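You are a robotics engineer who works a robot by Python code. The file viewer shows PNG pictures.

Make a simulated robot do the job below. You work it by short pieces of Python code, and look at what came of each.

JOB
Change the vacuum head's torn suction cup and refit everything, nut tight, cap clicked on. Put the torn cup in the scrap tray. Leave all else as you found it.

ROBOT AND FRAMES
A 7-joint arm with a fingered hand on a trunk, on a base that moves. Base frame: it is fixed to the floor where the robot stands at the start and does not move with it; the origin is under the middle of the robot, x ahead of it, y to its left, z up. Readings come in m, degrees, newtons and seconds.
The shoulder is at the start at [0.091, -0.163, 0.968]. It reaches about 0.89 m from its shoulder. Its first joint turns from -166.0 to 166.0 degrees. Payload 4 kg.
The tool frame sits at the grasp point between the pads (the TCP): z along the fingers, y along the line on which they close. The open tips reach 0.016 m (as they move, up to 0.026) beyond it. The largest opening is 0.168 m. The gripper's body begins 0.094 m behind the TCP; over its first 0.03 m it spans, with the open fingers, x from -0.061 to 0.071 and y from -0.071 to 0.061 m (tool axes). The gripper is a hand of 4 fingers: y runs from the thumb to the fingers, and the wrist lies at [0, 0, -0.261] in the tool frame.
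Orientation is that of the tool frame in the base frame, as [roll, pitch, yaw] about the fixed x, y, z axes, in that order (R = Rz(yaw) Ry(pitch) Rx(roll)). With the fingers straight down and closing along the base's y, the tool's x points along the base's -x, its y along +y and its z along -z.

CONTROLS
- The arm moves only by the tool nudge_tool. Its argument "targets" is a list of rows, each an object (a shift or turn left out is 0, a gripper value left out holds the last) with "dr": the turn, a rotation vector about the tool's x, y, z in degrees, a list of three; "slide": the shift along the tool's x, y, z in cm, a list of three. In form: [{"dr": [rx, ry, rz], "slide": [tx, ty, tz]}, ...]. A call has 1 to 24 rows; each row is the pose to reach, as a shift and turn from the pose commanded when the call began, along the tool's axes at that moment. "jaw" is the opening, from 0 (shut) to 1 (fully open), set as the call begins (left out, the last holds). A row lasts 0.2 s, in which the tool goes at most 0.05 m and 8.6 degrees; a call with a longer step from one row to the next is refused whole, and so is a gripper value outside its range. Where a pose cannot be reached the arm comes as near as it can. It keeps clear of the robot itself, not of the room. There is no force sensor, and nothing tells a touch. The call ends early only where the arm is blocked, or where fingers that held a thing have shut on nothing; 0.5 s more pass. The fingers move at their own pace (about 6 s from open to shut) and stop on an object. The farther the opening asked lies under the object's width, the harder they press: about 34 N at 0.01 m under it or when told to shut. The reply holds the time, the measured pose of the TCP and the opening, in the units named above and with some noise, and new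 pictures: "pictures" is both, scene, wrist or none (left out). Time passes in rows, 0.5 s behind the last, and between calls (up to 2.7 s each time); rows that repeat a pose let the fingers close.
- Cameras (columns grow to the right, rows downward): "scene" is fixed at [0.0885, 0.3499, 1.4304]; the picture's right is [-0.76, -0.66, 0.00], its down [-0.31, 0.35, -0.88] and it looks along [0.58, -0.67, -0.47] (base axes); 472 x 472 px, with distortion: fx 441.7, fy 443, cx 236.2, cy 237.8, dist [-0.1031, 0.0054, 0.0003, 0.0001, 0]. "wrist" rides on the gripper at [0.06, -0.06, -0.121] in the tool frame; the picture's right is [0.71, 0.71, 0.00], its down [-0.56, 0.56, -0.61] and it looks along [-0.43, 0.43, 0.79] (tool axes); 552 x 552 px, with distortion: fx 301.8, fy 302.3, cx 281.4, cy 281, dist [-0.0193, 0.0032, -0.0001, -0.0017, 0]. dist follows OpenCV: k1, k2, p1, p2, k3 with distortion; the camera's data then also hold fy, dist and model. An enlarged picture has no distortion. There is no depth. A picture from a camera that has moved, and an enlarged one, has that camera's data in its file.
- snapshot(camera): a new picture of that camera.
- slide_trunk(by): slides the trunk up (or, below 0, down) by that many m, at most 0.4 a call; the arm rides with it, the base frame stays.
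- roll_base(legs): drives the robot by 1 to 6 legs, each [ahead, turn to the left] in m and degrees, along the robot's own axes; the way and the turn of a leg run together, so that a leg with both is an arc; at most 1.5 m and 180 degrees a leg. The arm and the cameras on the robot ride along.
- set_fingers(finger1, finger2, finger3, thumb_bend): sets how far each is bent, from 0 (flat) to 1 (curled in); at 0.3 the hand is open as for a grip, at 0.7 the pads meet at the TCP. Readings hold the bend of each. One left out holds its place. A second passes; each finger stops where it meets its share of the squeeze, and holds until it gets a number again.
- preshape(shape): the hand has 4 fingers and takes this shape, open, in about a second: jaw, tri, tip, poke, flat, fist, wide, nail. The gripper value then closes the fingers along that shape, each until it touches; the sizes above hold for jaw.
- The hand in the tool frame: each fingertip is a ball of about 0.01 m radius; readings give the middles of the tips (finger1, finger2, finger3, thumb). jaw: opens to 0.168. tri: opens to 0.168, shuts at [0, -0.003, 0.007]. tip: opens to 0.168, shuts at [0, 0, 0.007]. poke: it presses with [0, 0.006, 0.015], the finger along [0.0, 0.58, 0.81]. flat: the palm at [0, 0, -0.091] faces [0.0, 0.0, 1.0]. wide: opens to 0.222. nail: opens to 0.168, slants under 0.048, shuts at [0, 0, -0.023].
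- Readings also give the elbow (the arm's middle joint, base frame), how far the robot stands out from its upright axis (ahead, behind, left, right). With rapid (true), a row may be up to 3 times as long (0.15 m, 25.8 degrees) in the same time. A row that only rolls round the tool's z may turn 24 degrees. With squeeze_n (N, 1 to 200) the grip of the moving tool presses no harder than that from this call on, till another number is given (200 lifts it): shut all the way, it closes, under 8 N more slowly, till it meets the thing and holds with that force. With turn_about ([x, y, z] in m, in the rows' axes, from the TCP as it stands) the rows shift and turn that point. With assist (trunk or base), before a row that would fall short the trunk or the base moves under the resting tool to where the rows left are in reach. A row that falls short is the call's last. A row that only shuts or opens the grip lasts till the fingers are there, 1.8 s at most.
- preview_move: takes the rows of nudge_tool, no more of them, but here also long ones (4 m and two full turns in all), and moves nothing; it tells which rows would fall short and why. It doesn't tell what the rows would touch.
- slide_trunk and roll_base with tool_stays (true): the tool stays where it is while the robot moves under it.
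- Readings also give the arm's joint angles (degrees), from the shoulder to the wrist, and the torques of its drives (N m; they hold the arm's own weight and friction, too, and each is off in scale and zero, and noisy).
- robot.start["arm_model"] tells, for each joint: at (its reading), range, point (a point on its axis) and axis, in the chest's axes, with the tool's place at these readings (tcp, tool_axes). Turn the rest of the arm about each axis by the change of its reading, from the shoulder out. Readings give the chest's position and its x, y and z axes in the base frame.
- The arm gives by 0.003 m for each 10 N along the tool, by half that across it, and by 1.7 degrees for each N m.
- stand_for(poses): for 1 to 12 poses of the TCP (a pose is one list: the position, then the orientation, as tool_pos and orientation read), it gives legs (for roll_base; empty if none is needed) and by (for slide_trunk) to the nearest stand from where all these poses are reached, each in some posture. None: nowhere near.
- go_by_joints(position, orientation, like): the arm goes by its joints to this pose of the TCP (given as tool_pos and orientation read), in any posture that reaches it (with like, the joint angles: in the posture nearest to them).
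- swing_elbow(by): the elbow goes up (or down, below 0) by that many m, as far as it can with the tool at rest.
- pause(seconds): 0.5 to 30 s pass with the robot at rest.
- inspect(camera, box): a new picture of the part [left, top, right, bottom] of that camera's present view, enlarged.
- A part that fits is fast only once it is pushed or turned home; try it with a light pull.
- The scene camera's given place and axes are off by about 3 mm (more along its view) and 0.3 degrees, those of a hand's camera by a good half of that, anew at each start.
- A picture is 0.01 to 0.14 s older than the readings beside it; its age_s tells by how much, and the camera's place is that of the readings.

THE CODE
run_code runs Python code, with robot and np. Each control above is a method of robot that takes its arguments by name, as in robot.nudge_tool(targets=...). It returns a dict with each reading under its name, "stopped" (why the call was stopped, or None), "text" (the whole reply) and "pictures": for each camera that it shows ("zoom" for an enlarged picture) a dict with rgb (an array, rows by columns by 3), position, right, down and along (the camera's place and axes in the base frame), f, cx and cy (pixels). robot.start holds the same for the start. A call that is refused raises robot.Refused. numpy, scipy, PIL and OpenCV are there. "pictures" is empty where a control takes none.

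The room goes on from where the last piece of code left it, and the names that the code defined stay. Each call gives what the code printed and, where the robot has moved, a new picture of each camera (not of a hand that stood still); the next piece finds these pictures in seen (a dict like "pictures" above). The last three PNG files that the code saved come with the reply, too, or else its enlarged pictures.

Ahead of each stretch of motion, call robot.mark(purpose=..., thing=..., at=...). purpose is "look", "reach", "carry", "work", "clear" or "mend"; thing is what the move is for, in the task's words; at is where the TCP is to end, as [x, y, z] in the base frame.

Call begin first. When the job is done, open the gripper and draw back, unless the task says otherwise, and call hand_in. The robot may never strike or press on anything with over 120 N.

Request:
begin()

```text
The code runs in /workdir/runs/start0.
clock: 0.0
tool_pos: [0.2867, -0.2877, 1.0823]
orientation: [180.0, 0.1, 179.9]
width: 0.1678
shape: jaw
bend: [0.3, 0.3, 0.3, 0.3]
fingertips: [[0.0922, -0.0006, 0.0075], [0.0, 0.0928, 0.0067], [-0.0923, 0.0003, 0.0079], [0.0003, -0.0929, 0.0065]]
joint angles: [79.1, -39.8, -19.2, 109.2, -20.4, 90.0, -108.8]
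joint torques: [0.04, -0.07, -4.33, -7.17, 0.09, 0.01, 0.1]
elbow: [0.0505, -0.1298, 1.3072]
trunk travel left (down, up): [-0.532, 0.058]
robot x, y, heading: [-0.003, 0.0005, 0.1]
stands out: [0.391, 0.255, 0.267, 0.393]
chest position: [0.0001, -0.0004, 1.0477]
chest axes: [[1.0, 0.0, 0.0], [0.0, 1.0, 0.0001], [0.0, -0.0001, 1.0]]
at 0 s; pictures: scene, wrist
```

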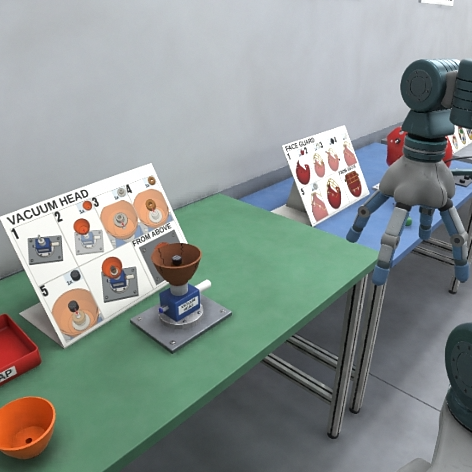

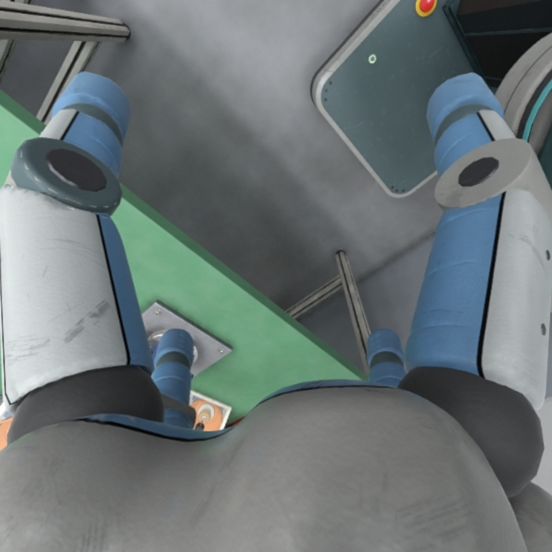

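```python
print(robot.start.keys())
print(robot.start['arm_model'])
from PIL import Image
def save(r,name,cam='zoom'):
    p=r['pictures'][cam]; Image.fromarray(np.asarray(p['rgb']).astype('uint8')).save(name); return p
z1=save(robot.inspect(camera='scene',box=[0,155,200,355]),'a.png')
z2=save(robot.inspect(camera='scene',box=[120,230,245,355]),'b.png')
z3=save(robot.inspect(camera='scene',box=[0,300,170,470]),'c.png')
print({k:v for k,v in z1.items() if k!='rgb'}, z1['rgb'].shape)
```

```text
dict_keys(['stopped', 'text', 'clock', 'tool_pos', 'orientation', 'width', 'shape', 'bend', 'fingertips', 'joint angles', 'joint torques', 'elbow', 'trunk travel left (down, up)', 'robot x, y, heading', 'stands out', 'chest position', 'chest axes', 'pictures', 'arm_model'])
{'at': [79.07, -39.79, -19.18, 109.22, -20.44, 89.96, -108.83], 'range': [[-164.0, 164.0], [-135.0, 135.0], [-84.0, 118.0], [2.0, 147.0], [-84.0, 84.0], [-115.0, 115.0], [-172.0, 172.0]], 'point': [[0.06, 0.0, -0.1597], [0.0915, -0.1629, -0.0797], [0.0915, -0.1629, 0.0001], [0.0511, -0.1299, 0.2596], [0.2149, -0.2638, 0.2954], [0.2858, -0.288, 0.2953], [0.2858, -0.2879, 0.2253]], 'axis': [[0.0, -0.0001, -1.0], [0.0, -0.0001, -1.0], [0.633, 0.7741, -0.0001], [0.633, 0.7741, -0.0001], [-0.0007, 0.0005, -1.0], [0.3229, 0.9464, 0.0002], [0.0, 0.0002, -1.0]], 'slides': [False, False, False, False, False, False, False], 'tcp': [0.2858, -0.2879, 0.0345], 'tool_axes': [[-1.0, 0.0001, 0.0], [0.0001, 1.0, 0.0002], [0.0, 0.0002, -1.0]]}
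{'position': array([0.0885, 0.3499, 1.4304]), 'right': array([-0.7552, -0.6555,  0.    ]), 'down': array([-0.3068,  0.3534, -0.8837]), 'along': array([ 0.5793, -0.6674, -0.468 ]), 'f': 995.0, 'cx': 553.5, 'cy': 195.5, 'age_s': 0.095} (472, 472, 3)
at 0 s; pictures: a.png, b.png, c.png
```

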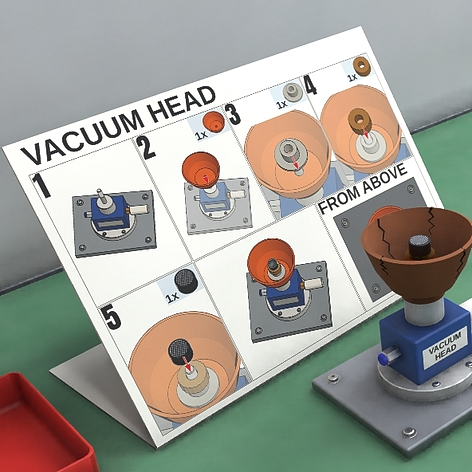

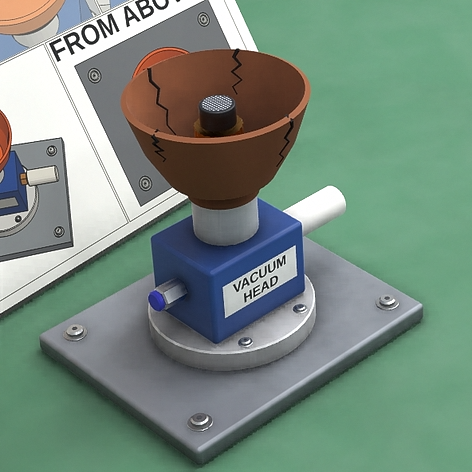

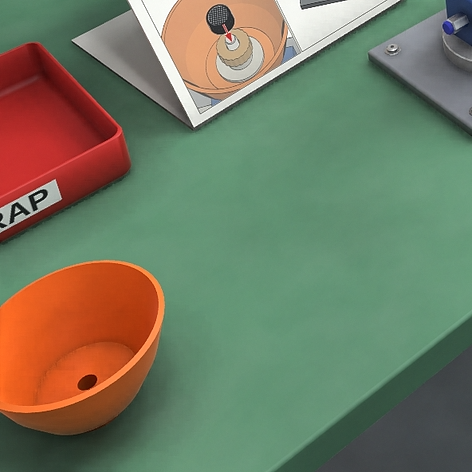

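```python
def zoom(cam,box,name,up=2):
    p=robot.inspect(camera=cam,box=box)['pictures']['zoom']
    im=Image.fromarray(np.asarray(p['rgb']).astype('uint8'))
    if up!=1: im=im.resize((im.width*up,im.height*up),Image.LANCZOS)
    im.save(name); return p
z1=zoom('scene',[92,172,172,252],'a.png')
z2=zoom('scene',[35,260,115,340],'b.png')
z3=zoom('scene',[15,195,105,285],'c.png')
```

```text
at 0 s; pictures: a.png, b.png, c.png
```

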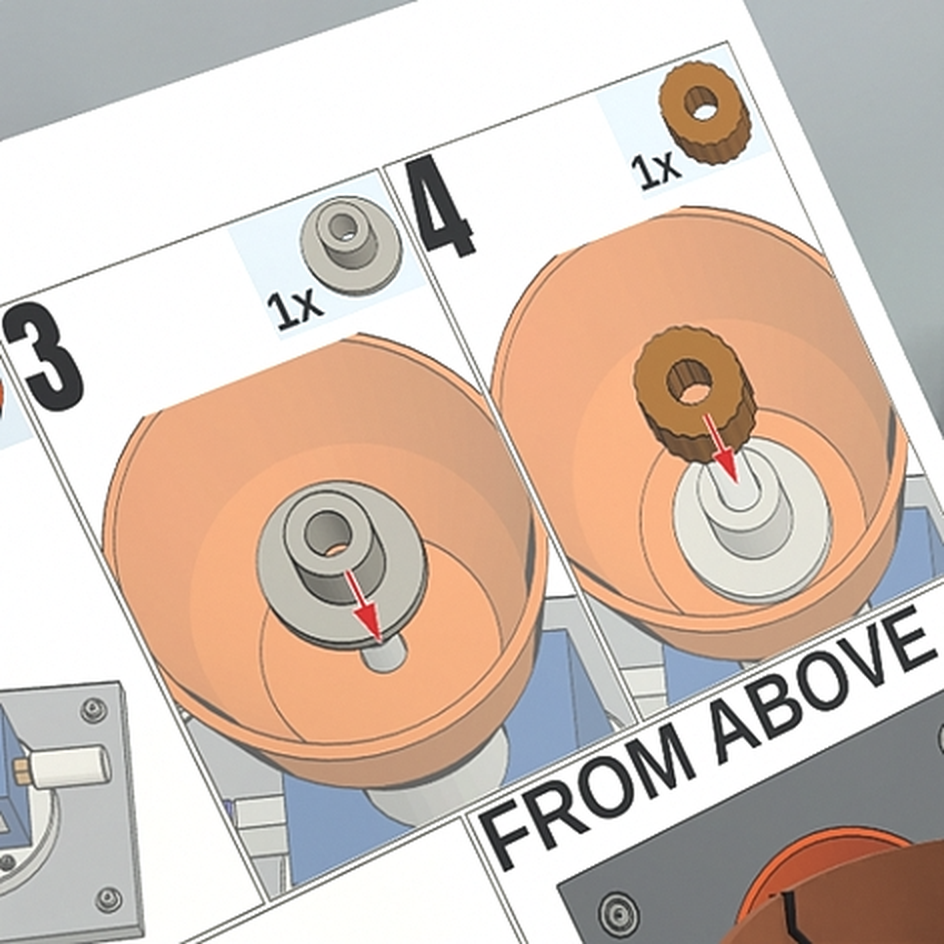

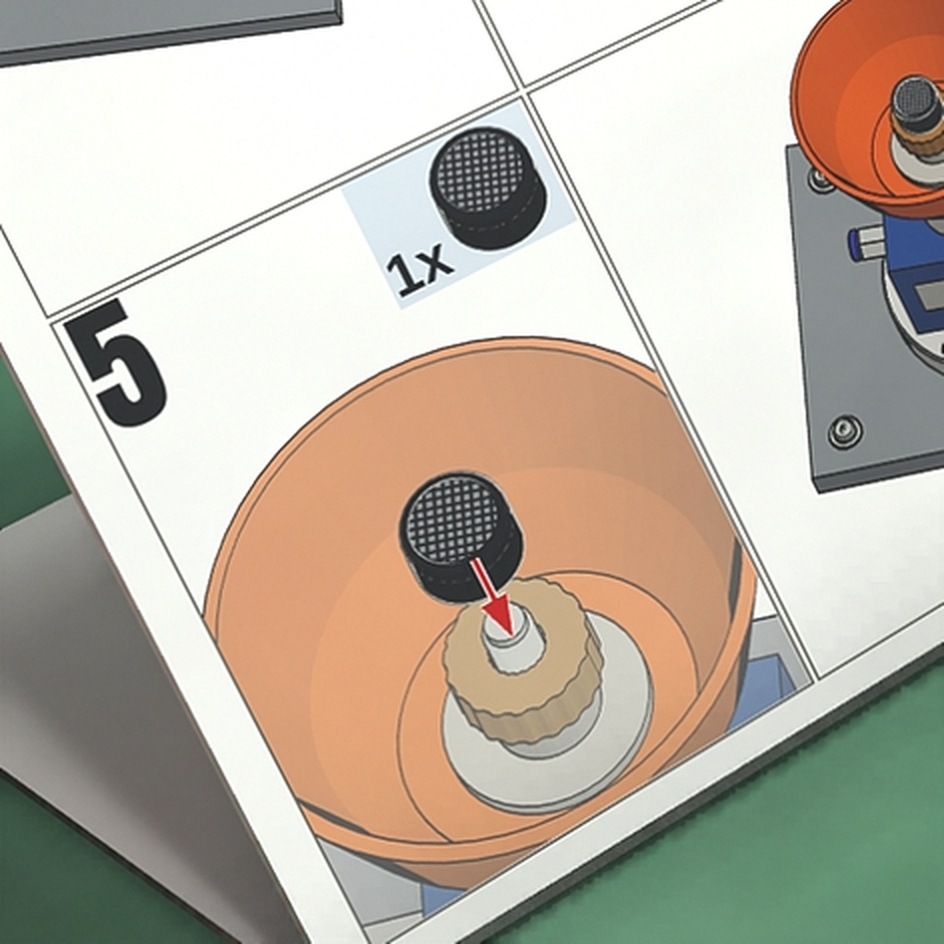

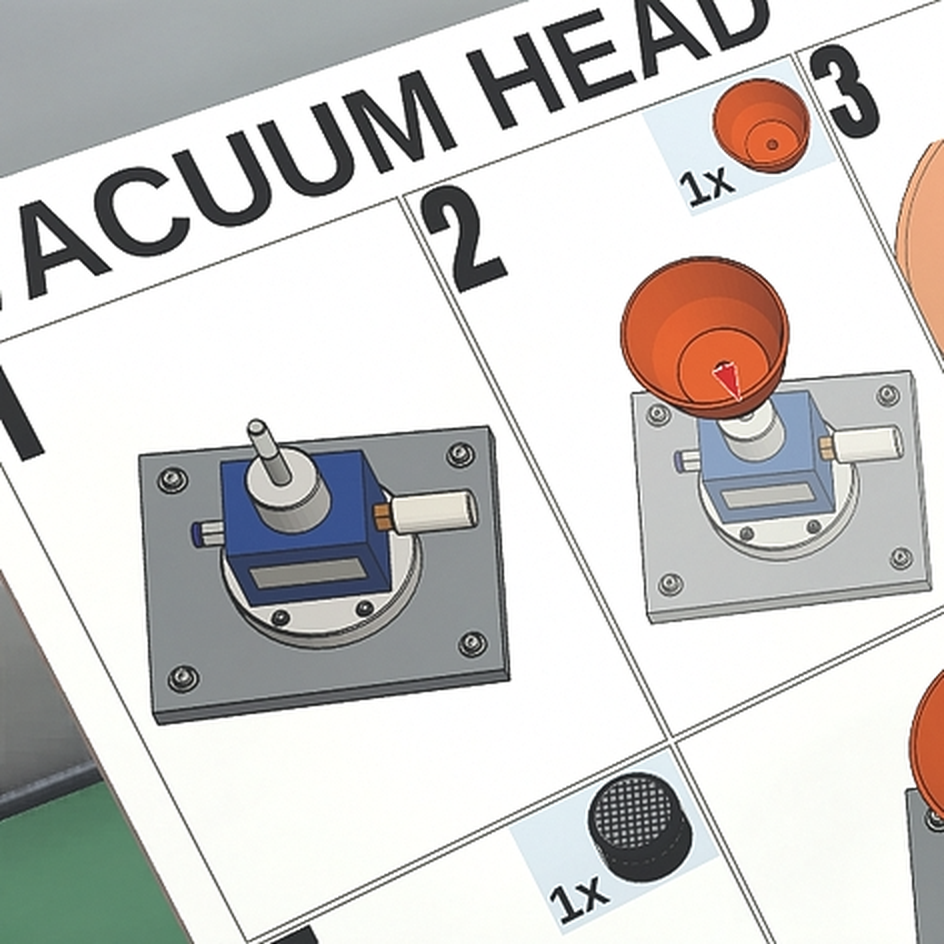

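```python
z1=zoom('scene',[85,240,165,320],'a.png')
z2=zoom('scene',[140,230,215,305],'b.png')
z3=zoom('scene',[0,385,80,465],'c.png')
```

```text
at 0 s; pictures: a.png, b.png, c.png
```

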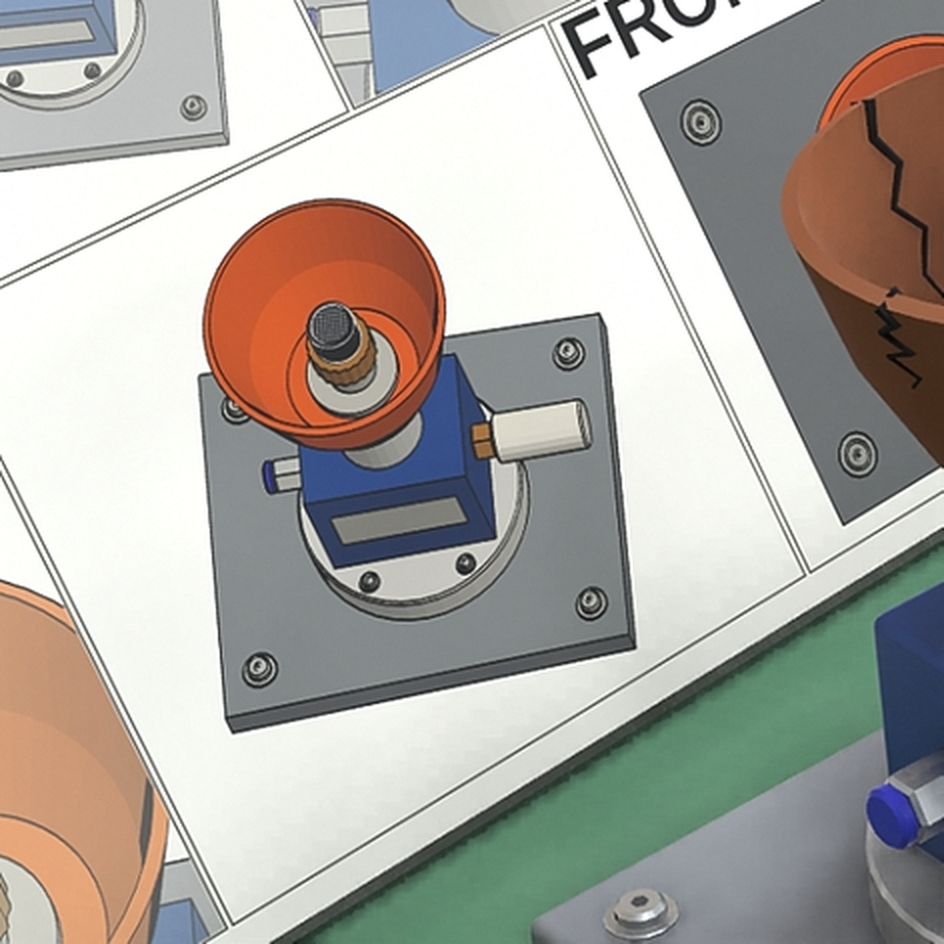

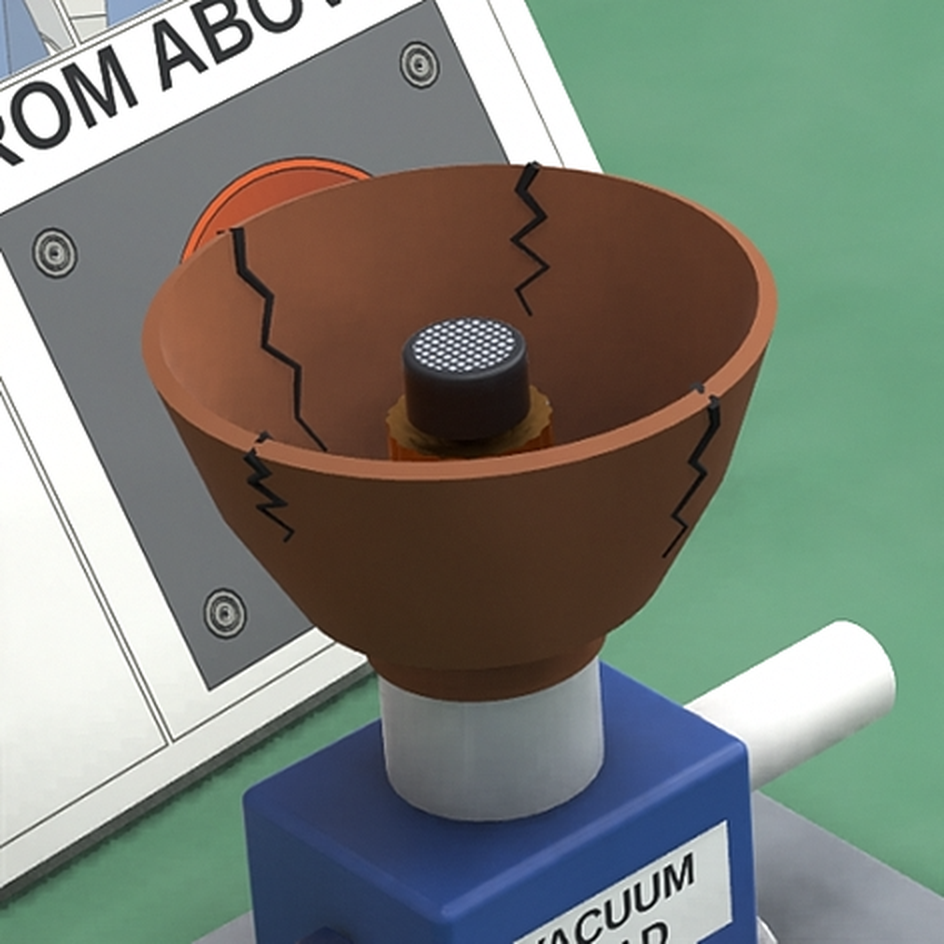

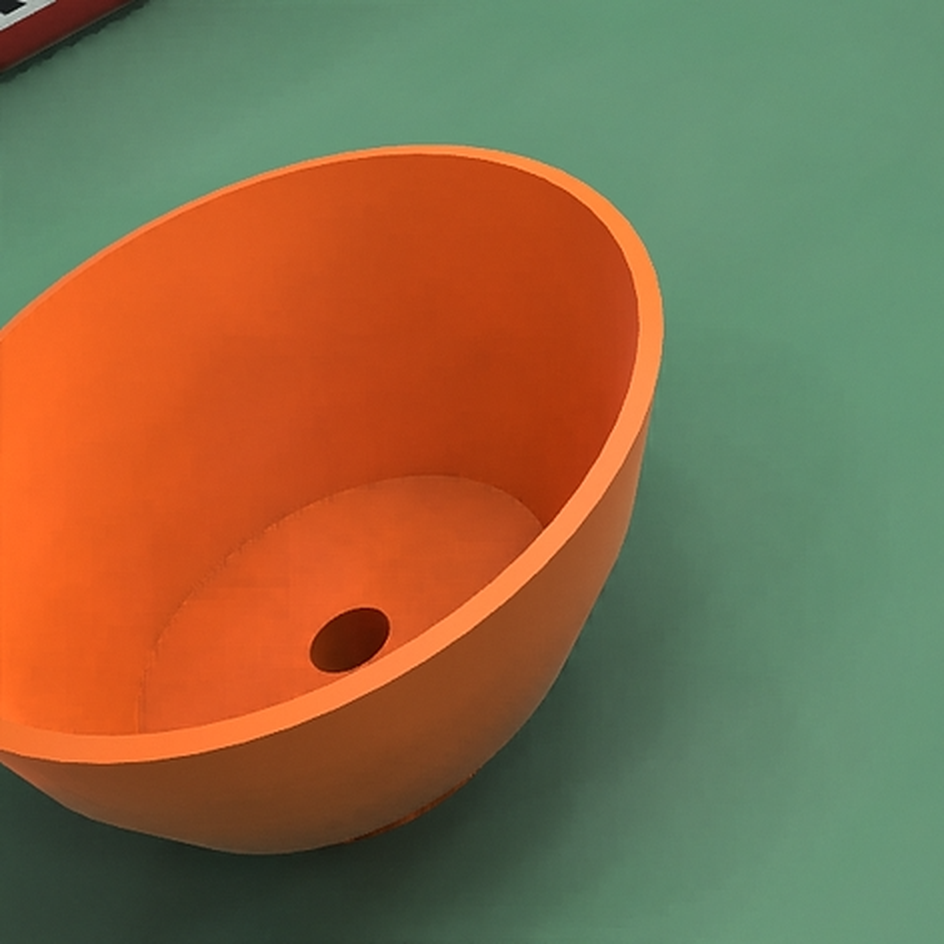

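```python
import cv2
from scipy.spatial.transform import Rotation as Rot
s0=robot.start['pictures']['scene']; w0=robot.start['pictures']['wrist']
for p in (s0,w0): print({k:v for k,v in p.items() if k!='rgb'})
zw=zoom('wrist',[130,290,250,410],'a.png')
zs=zoom('scene',[120,240,245,365],'b.png')
print({k:v for k,v in zw.items() if k!='rgb'},zw['rgb'].shape)
zh=zoom('scene',[330,140,472,290],'c.png')
```

```text
{'position': array([0.0885, 0.3499, 1.4304]), 'right': array([-0.7552, -0.6555,  0.    ]), 'down': array([-0.3068,  0.3534, -0.8837]), 'along': array([ 0.5793, -0.6674, -0.468 ]), 'f': 441.7, 'cx': 236.2, 'cy': 237.8, 'fy': 443.0, 'dist': array([-1.031e-01,  5.400e-03,  3.000e-04,  1.000e-04,  0.000e+00]), 'model': 'radial', 'age_s': 0.095}
{'position': array([ 0.2254, -0.3487,  1.2026]), 'right': array([-0.708 ,  0.7062,  0.0016]), 'down': array([0.5573, 0.5573, 0.6156]), 'along': array([ 0.4339,  0.4367, -0.788 ]), 'f': 301.8, 'cx': 281.4, 'cy': 281.0, 'fy': 302.3, 'dist': array([-0.0193,  0.0032, -0.0001, -0.0017,  0.    ]), 'model': 'radial', 'age_s': 0.083}
{'position': array([ 0.2254, -0.3487,  1.2026]), 'right': array([-0.708 ,  0.7062,  0.0016]), 'down': array([0.5573, 0.5573, 0.6156]), 'along': array([ 0.4339,  0.4367, -0.788 ]), 'f': 1380.0, 'cx': 695.6, 'cy': -40.9, 'age_s': 0.083} (552, 552, 3)
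at 0 s; pictures: a.png, b.png, c.png
```

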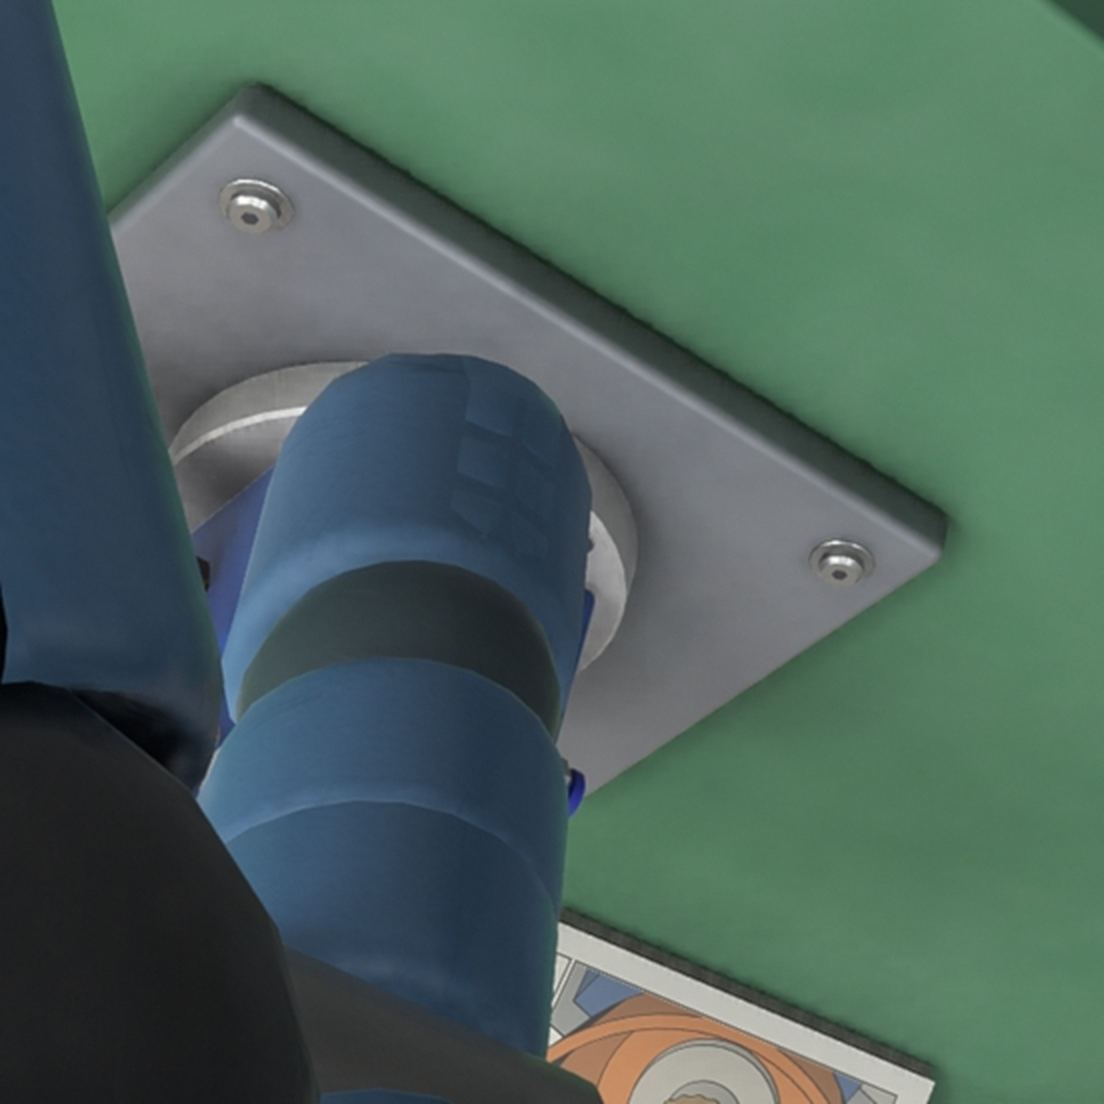

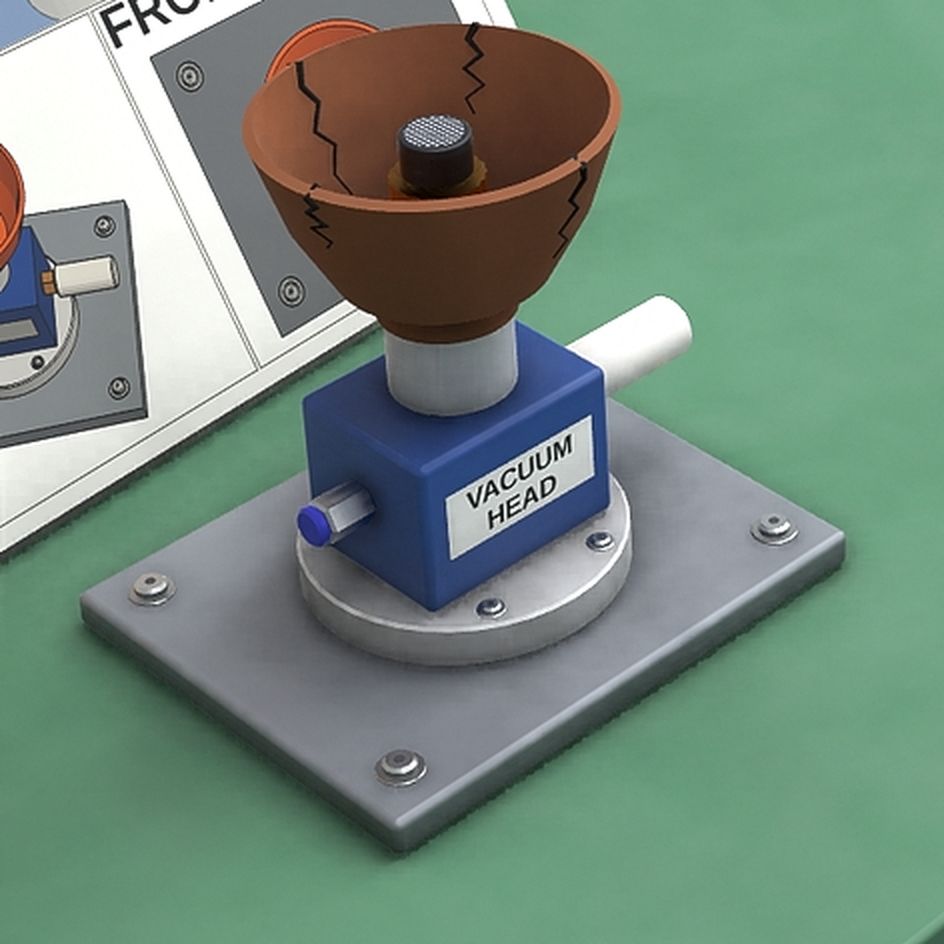

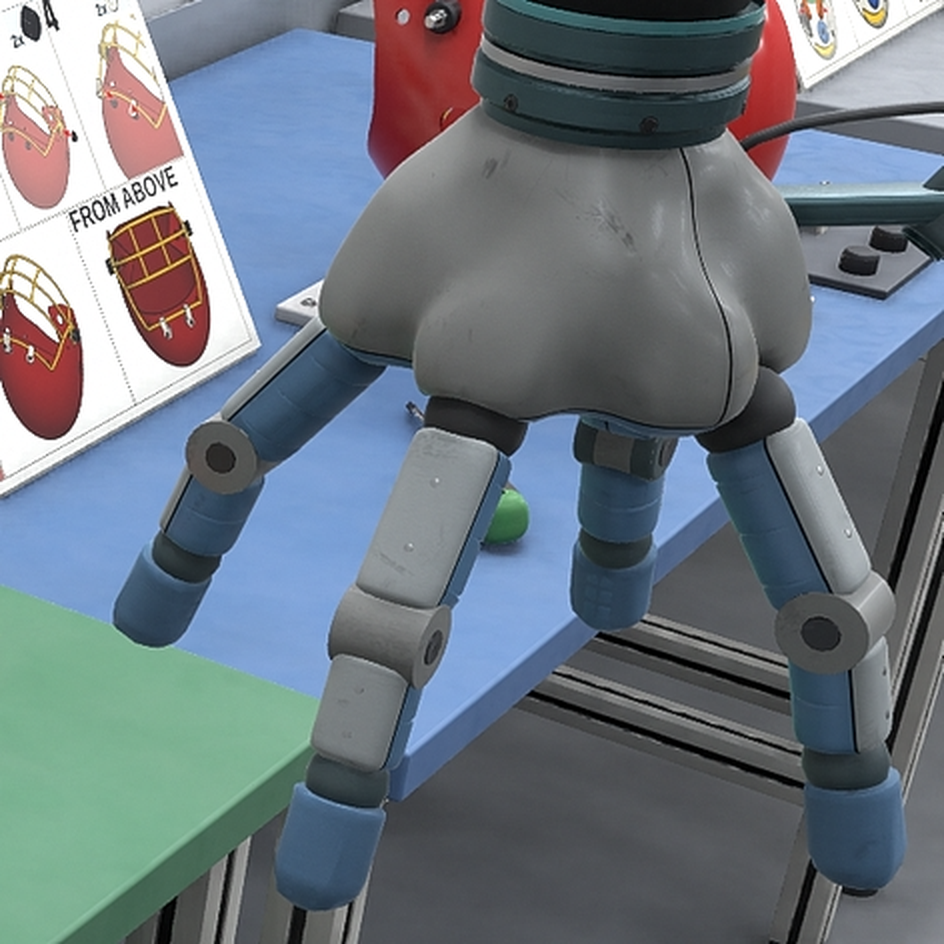

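```python
def ray(p,u,v,up=1):
    if up!=1: u=(u+0.5)/up-0.5; v=(v+0.5)/up-0.5
    fy=p.get('fy',p['f'])
    if 'dist' in p:
        K=np.array([[p['f'],0,p['cx']],[0,fy,p['cy']],[0,0,1.]])
        x,y=cv2.undistortPoints(np.array([[[u,v]]],float),K,np.asarray(p['dist'],float)).ravel()
    else: x=(u-p['cx'])/p['f']; y=(v-p['cy'])/fy
    d=np.asarray(p['along'])+x*np.asarray(p['right'])+y*np.asarray(p['down'])
    return np.asarray(p['position'],float),d/np.linalg.norm(d)
def proj(p,X,up=1):
    X=np.atleast_2d(X)-np.asarray(p['position'])
    z=X@p['along']; x=X@p['right']/z; y=X@p['down']/z
    if 'dist' in p:
        k1,k2,p1,p2,k3=p['dist']; r2=x*x+y*y; s=1+k1*r2+k2*r2*r2
        x,y=x*s+2*p1*x*y+p2*(r2+2*x*x), y*s+p1*(r2+2*y*y)+2*p2*x*y
    uv=np.c_[p['f']*x+p['cx'],p.get('fy',p['f'])*y+p['cy']]
    return (uv+0.5)*up-0.5
def tri(rays):
    A=np.zeros((3,3));b=np.zeros(3)
    for o,d in rays:
        M=np.eye(3)-np.outer(d,d);A+=M;b+=M@o
    X=np.linalg.solve(A,b)
    return X,[round(float(np.linalg.norm(np.cross(X-o,d))),4) for o,d in rays]
def onz(r,z):
    o,d=r; return o+d*(z-o[2])/d[2]
np.set_printoptions(precision=4,suppress=True)
A=tri([ray(zw,250,218,2),ray(zs,773,521,2)]);B=tri([ray(zw,839,574,2),ray(zs,400,761,2)])
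print(A,B)
zz=(A[0][2]+B[0][2])/2
a=onz(ray(zs,773,521,2),zz);b=onz(ray(zs,400,761,2),zz);c=onz(ray(zs,151,582,2),zz)
print(a,b,c,(a+c)/2,np.linalg.norm(a-b),np.linalg.norm(c-b),(a-b)@(c-b))
C=(a+c)/2
def onaxis(r,xy):
    o,d=r; t=((np.asarray(xy[:2])-o[:2])@d[:2])/(d[:2]@d[:2]); return o+d*t
print('cap top',onaxis(ray(zs,435,131,2),C))
print('rim c',onaxis(ray(zs,432,117,2),C))
pt=onz(ray(zs,400,824,2),zz-0.004);print('plate corner',pt,onaxis(ray(zs,401,854,2),pt))
```

```text
(array([ 0.6432, -0.2396,  0.8182]), [0.0009, 0.0009]) (array([ 0.6482, -0.0928,  0.8178]), [0.001, 0.001])
[ 0.6421 -0.2391  0.818 ] [ 0.6466 -0.0921  0.818 ] [ 0.7616 -0.0963  0.818 ] [ 0.7019 -0.1677  0.818 ] 0.14708665783840655 0.11498213327795796 0.00010257160193099786
cap top [ 0.7019 -0.1676  0.9644]
rim c [ 0.7023 -0.1672  0.969 ]
plate corner [ 0.6313 -0.0781  0.814 ] [ 0.6316 -0.0777  0.8034]
at 0 s; pictures: none, as the robot has not moved
```

```python
zA=zoom('scene',[140,230,215,305],'a.png')
zB=zoom('scene',[160,245,195,280],'b.png')
zC=zoom('scene',[0,385,80,465],'c.png')
for z in (zA,zB,zC): print({k:v for k,v in z.items() if k in('f','cx','cy')})
from PIL import ImageDraw
def circ(c,r,n=90):
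    t=np.linspace(0,2*np.pi,n); return np.c_[c[0]+r*np.cos(t),c[1]+r*np.sin(t),np.full(n,c[2])]
def overlay(p,curves,name,up=2,pts=()):
    im=Image.fromarray(np.asarray(p['rgb']).astype('uint8')); im=im.resize((im.width*up,im.height*up),Image.LANCZOS)
    d=ImageDraw.Draw(im)
    for cv in curves:
        for u,v in proj(p,cv,up): d.ellipse([u-1,v-1,u+1,v+1],fill=(0,255,255))
    for X in pts:
        u,v=proj(p,X,up)[0]; d.line([u-6,v,u+6,v],fill=(255,0,255)); d.line([u,v-6,u,v+6],fill=(255,0,255))
    im.save(name)
from scipy.optimize import least_squares
def fitcirc_z(p,pts,z,up=2):
    P=np.array([onz(ray(p,u,v,up),z) for u,v in pts])[:,:2]
    r=least_squares(lambda q:np.linalg.norm(P-q[:2],axis=1)-q[2],[*P.mean(0),0.02]); return r.x,np.abs(r.fun).max()
rim=[(142,345),(777,290),(420,480),(490,163),(250,455),(650,430),(720,392),(185,265),(660,190),(170,403),(330,188)]
for z in (0.964,0.968,0.972): print(z,fitcirc_z(zA,rim,z))
rimN=[(430,145),(663,325),(110,763),(0,330),(200,198),(600,200),(400,675),(560,548),(630,440),(0,738),(250,742)]
for z in (0.855,0.86,0.865,0.87): print(z,fitcirc_z(zC,rimN,z))
```

```text
{'f': 2752.3, 'cx': 603.9, 'cy': 50.0}
{'f': 5909.3, 'cx': 1023.7, 'cy': -94.4}
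{'f': 2276.7, 'cx': 1297.8, 'cy': -774.3}
0.964 (array([ 0.7107, -0.1744,  0.0527]), np.float64(0.0011206812548325978))
0.968 (array([ 0.7053, -0.1699,  0.0523]), np.float64(0.0011110699237021418))
0.972 (array([ 0.7   , -0.1654,  0.0518]), np.float64(0.0011014585923292686))
0.855 (array([0.6491, 0.2284, 0.0533]), np.float64(0.0009428863609109647))
0.86 (array([0.6443, 0.2295, 0.0528]), np.float64(0.000934693048694514))
0.865 (array([0.6394, 0.2305, 0.0523]), np.float64(0.0009264997363546898))
0.87 (array([0.6345, 0.2316, 0.0519]), np.float64(0.0009183064240246772))
at 0 s; pictures: a.png, b.png, c.png
```

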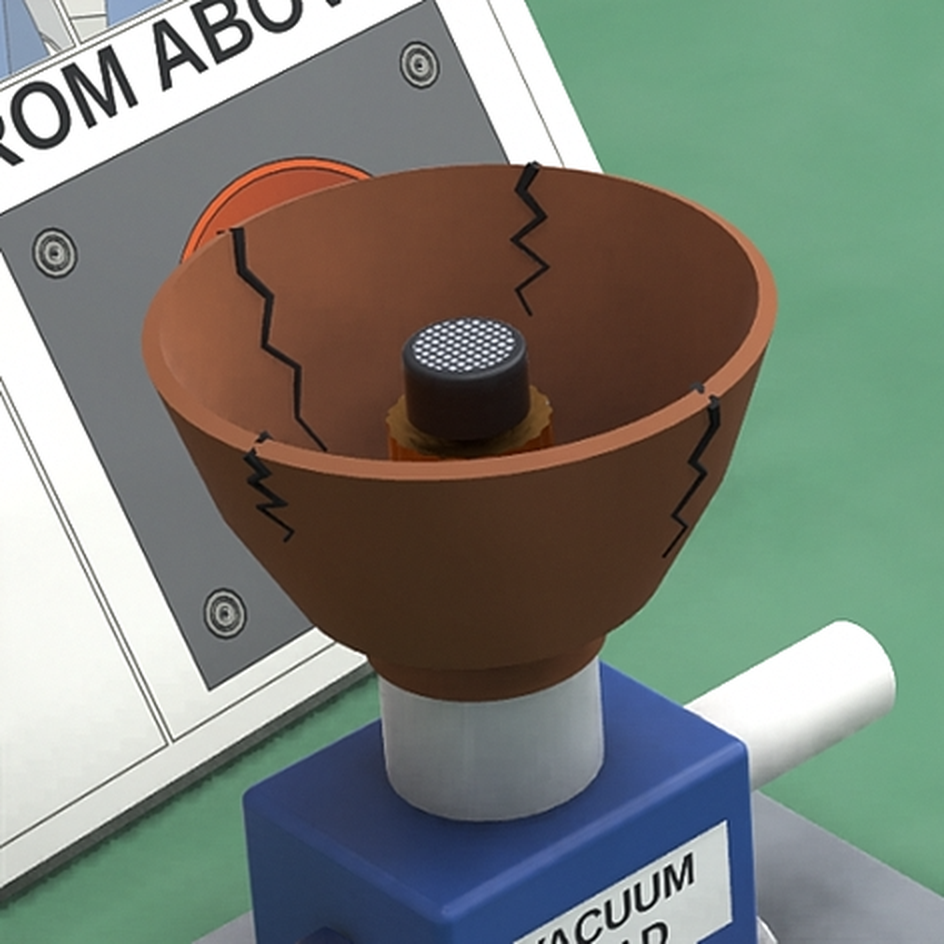

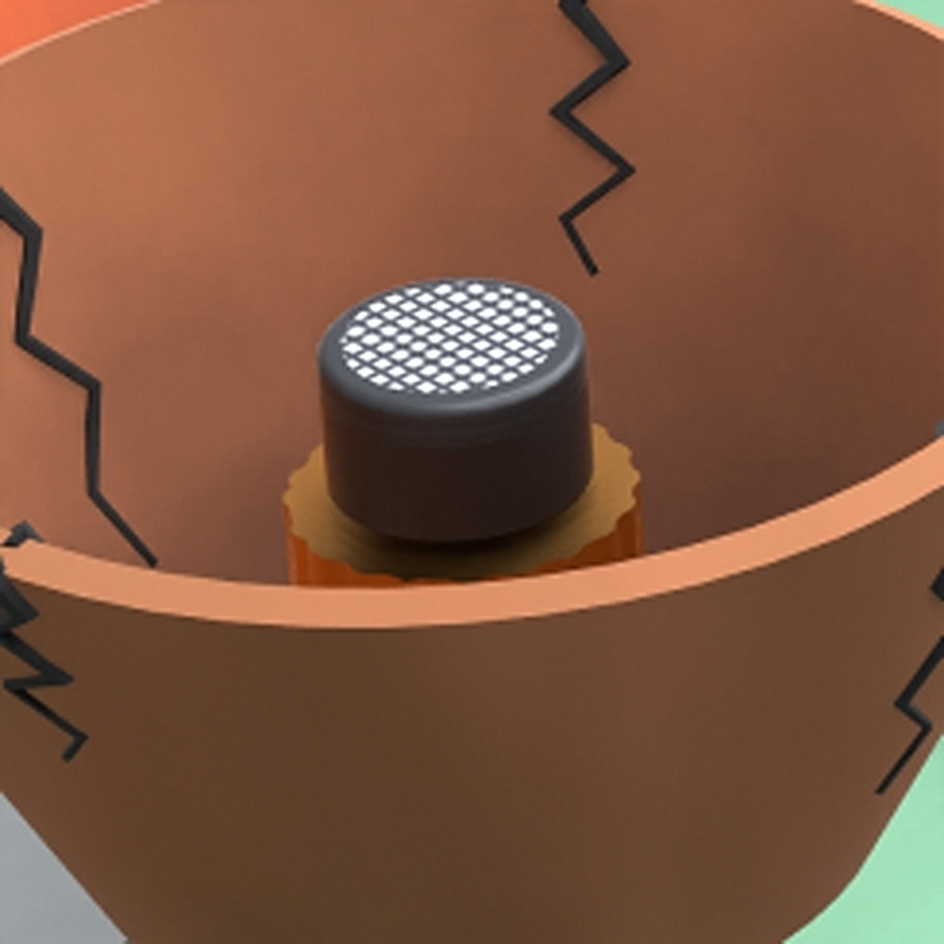

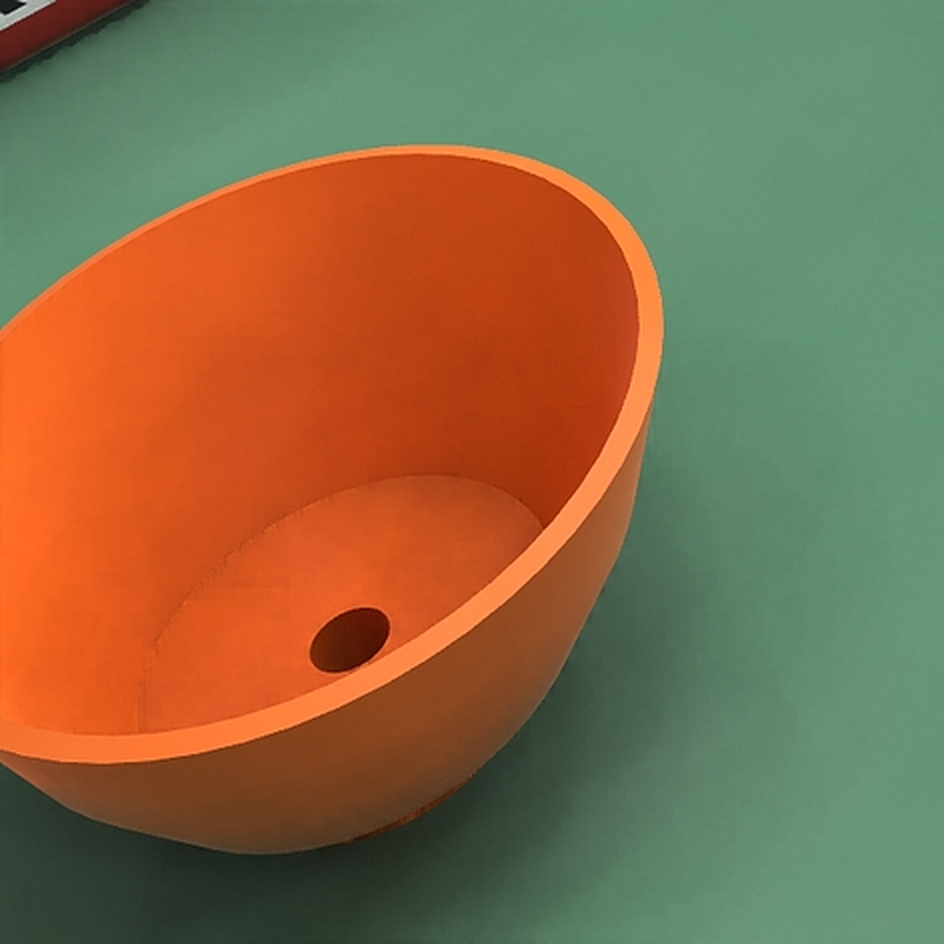

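```python
AX=onaxis(ray(zB,449,337,2),C); print(AX)
ax=AX[:2]
def cz(z,r,xy=None): 
    xy=ax if xy is None else xy
    return circ([xy[0],xy[1],z],r)
overlay(zB,[cz(0.9643,0.0085),cz(0.9633,0.0103),cz(0.9525,0.0103),cz(0.950,0.0138)],'a.png')
overlay(zA,[cz(0.970,0.0525),cz(0.970,0.0495),cz(0.905,0.0195),cz(0.881,0.019),cz(0.912,0.0205),cz(0.916,0.031)],'b.png')
print(fitcirc_z(zC,rimN,0.868))
nc=fitcirc_z(zC,rimN,0.868)[0][:2]
print(onaxis(ray(zC,349,640,2),nc))
overlay(zC,[cz(0.868,0.0525,nc),cz(0.818,0.028,nc),cz(0.818,0.005,nc),cz(0.803,0.0195,nc)],'c.png')
# tray and card
for n,uv,z in [('tray corner top',(38,348),0.83),('tray corner bot',(40,362),0.803),('tray far corner top',(7,314),0.83),('tray front left',(0,386),0.803),('card L',(64,348),0.803),('table edge',(100,471),0.803),('table edge2',(378,253),0.803)]:
    print(n,onz(ray(s0,*uv),z))
```

```text
[ 0.7021 -0.1674  0.9643]
(array([0.6365, 0.2311, 0.052 ]), np.float64(0.0009215837488368225))
[0.6365 0.2313 0.8224]
tray corner top [0.8233 0.1127 0.83  ]
tray corner bot [0.8141 0.1198 0.803 ]
tray far corner top [0.9817 0.1068 0.83  ]
tray front left [0.8106 0.2068 0.803 ]
card L [0.8152 0.0638 0.803 ]
table edge [0.519  0.1768 0.803 ]
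table edge2 [ 0.4956 -0.7421  0.803 ]
at 0 s; pictures: a.png, b.png, c.png
```

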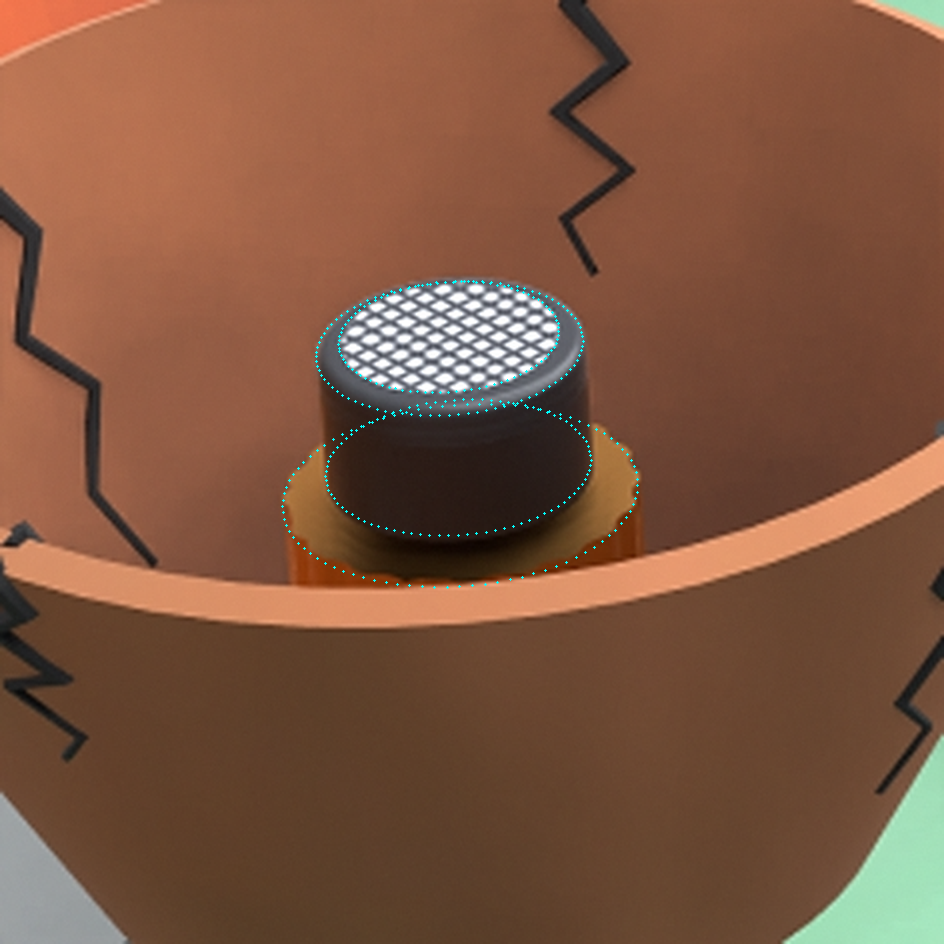

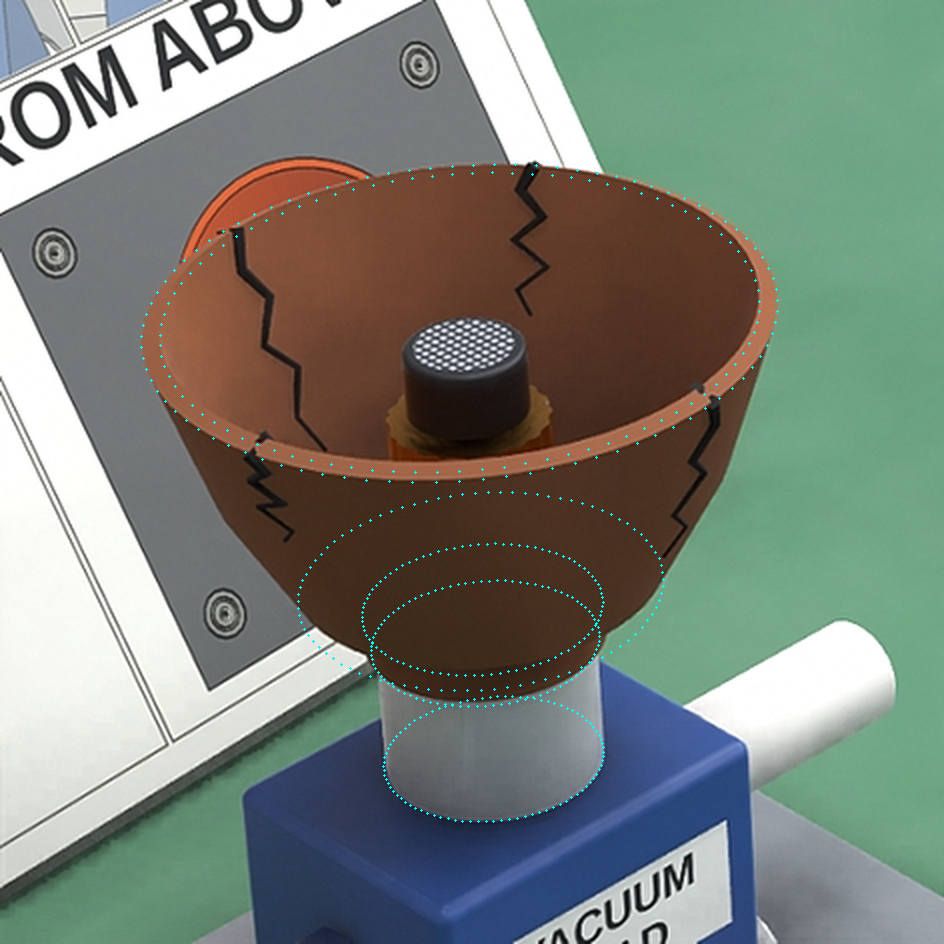

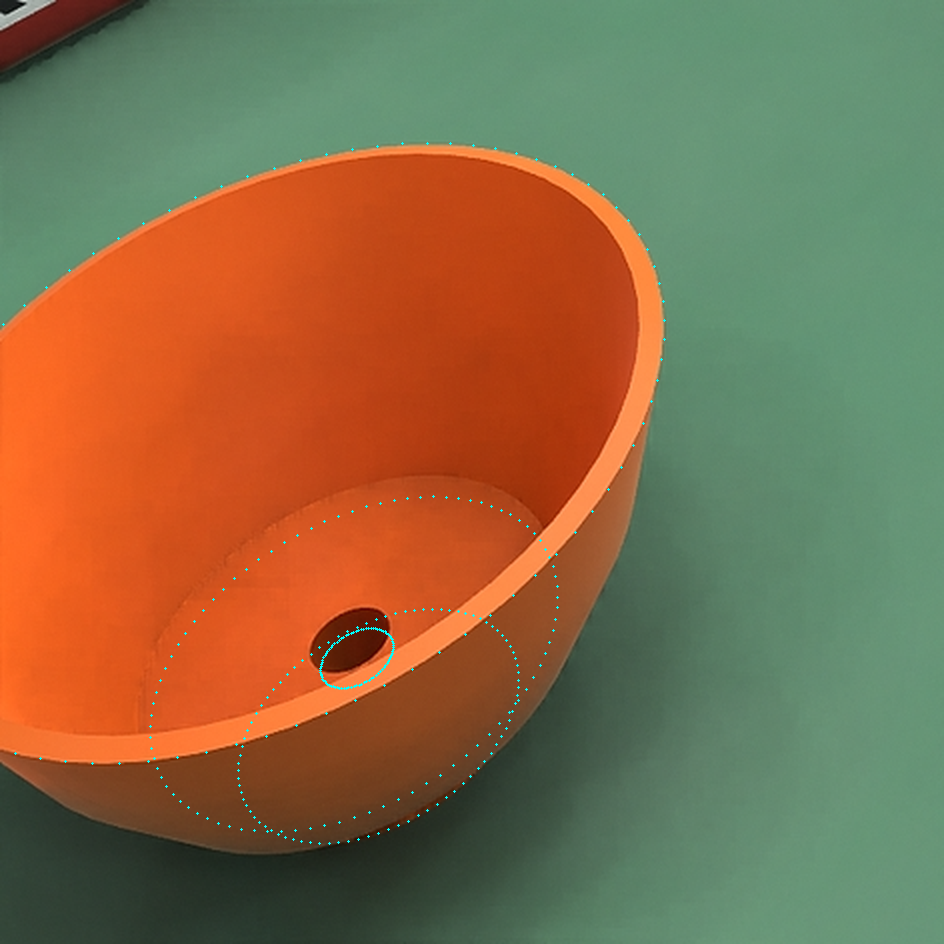

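```python
poses=[[0.702,-0.167,0.94,180,0,180],[0.702,-0.167,1.06,180,0,180],[0.6365,0.231,0.85,180,0,180],[0.89,0.2,0.86,180,0,180],[0.89,0.2,0.98,180,0,180],[0.6,0.0,0.815,180,0,180],[0.58,-0.08,0.815,180,0,180]]
r=robot.stand_for(poses=poses); print(r['text'])
zT=zoom('scene',[0,300,90,390],'a.png')
zD=zoom('scene',[300,300,472,472],'b.png')
zE=zoom('wrist',[280,0,552,272],'c.png')
r=robot.snapshot(camera='scene'); print(r.keys()); print(r['text'])
```

```text
legs: [[0.0, 36.9], [0.375, 0.0], [0.0, -21.9]]
by: 0.0
dict_keys(['stopped', 'text', 'taken', 'pictures'])
taken
at 0 s; pictures: scene, wrist, a.png, b.png, c.png
```

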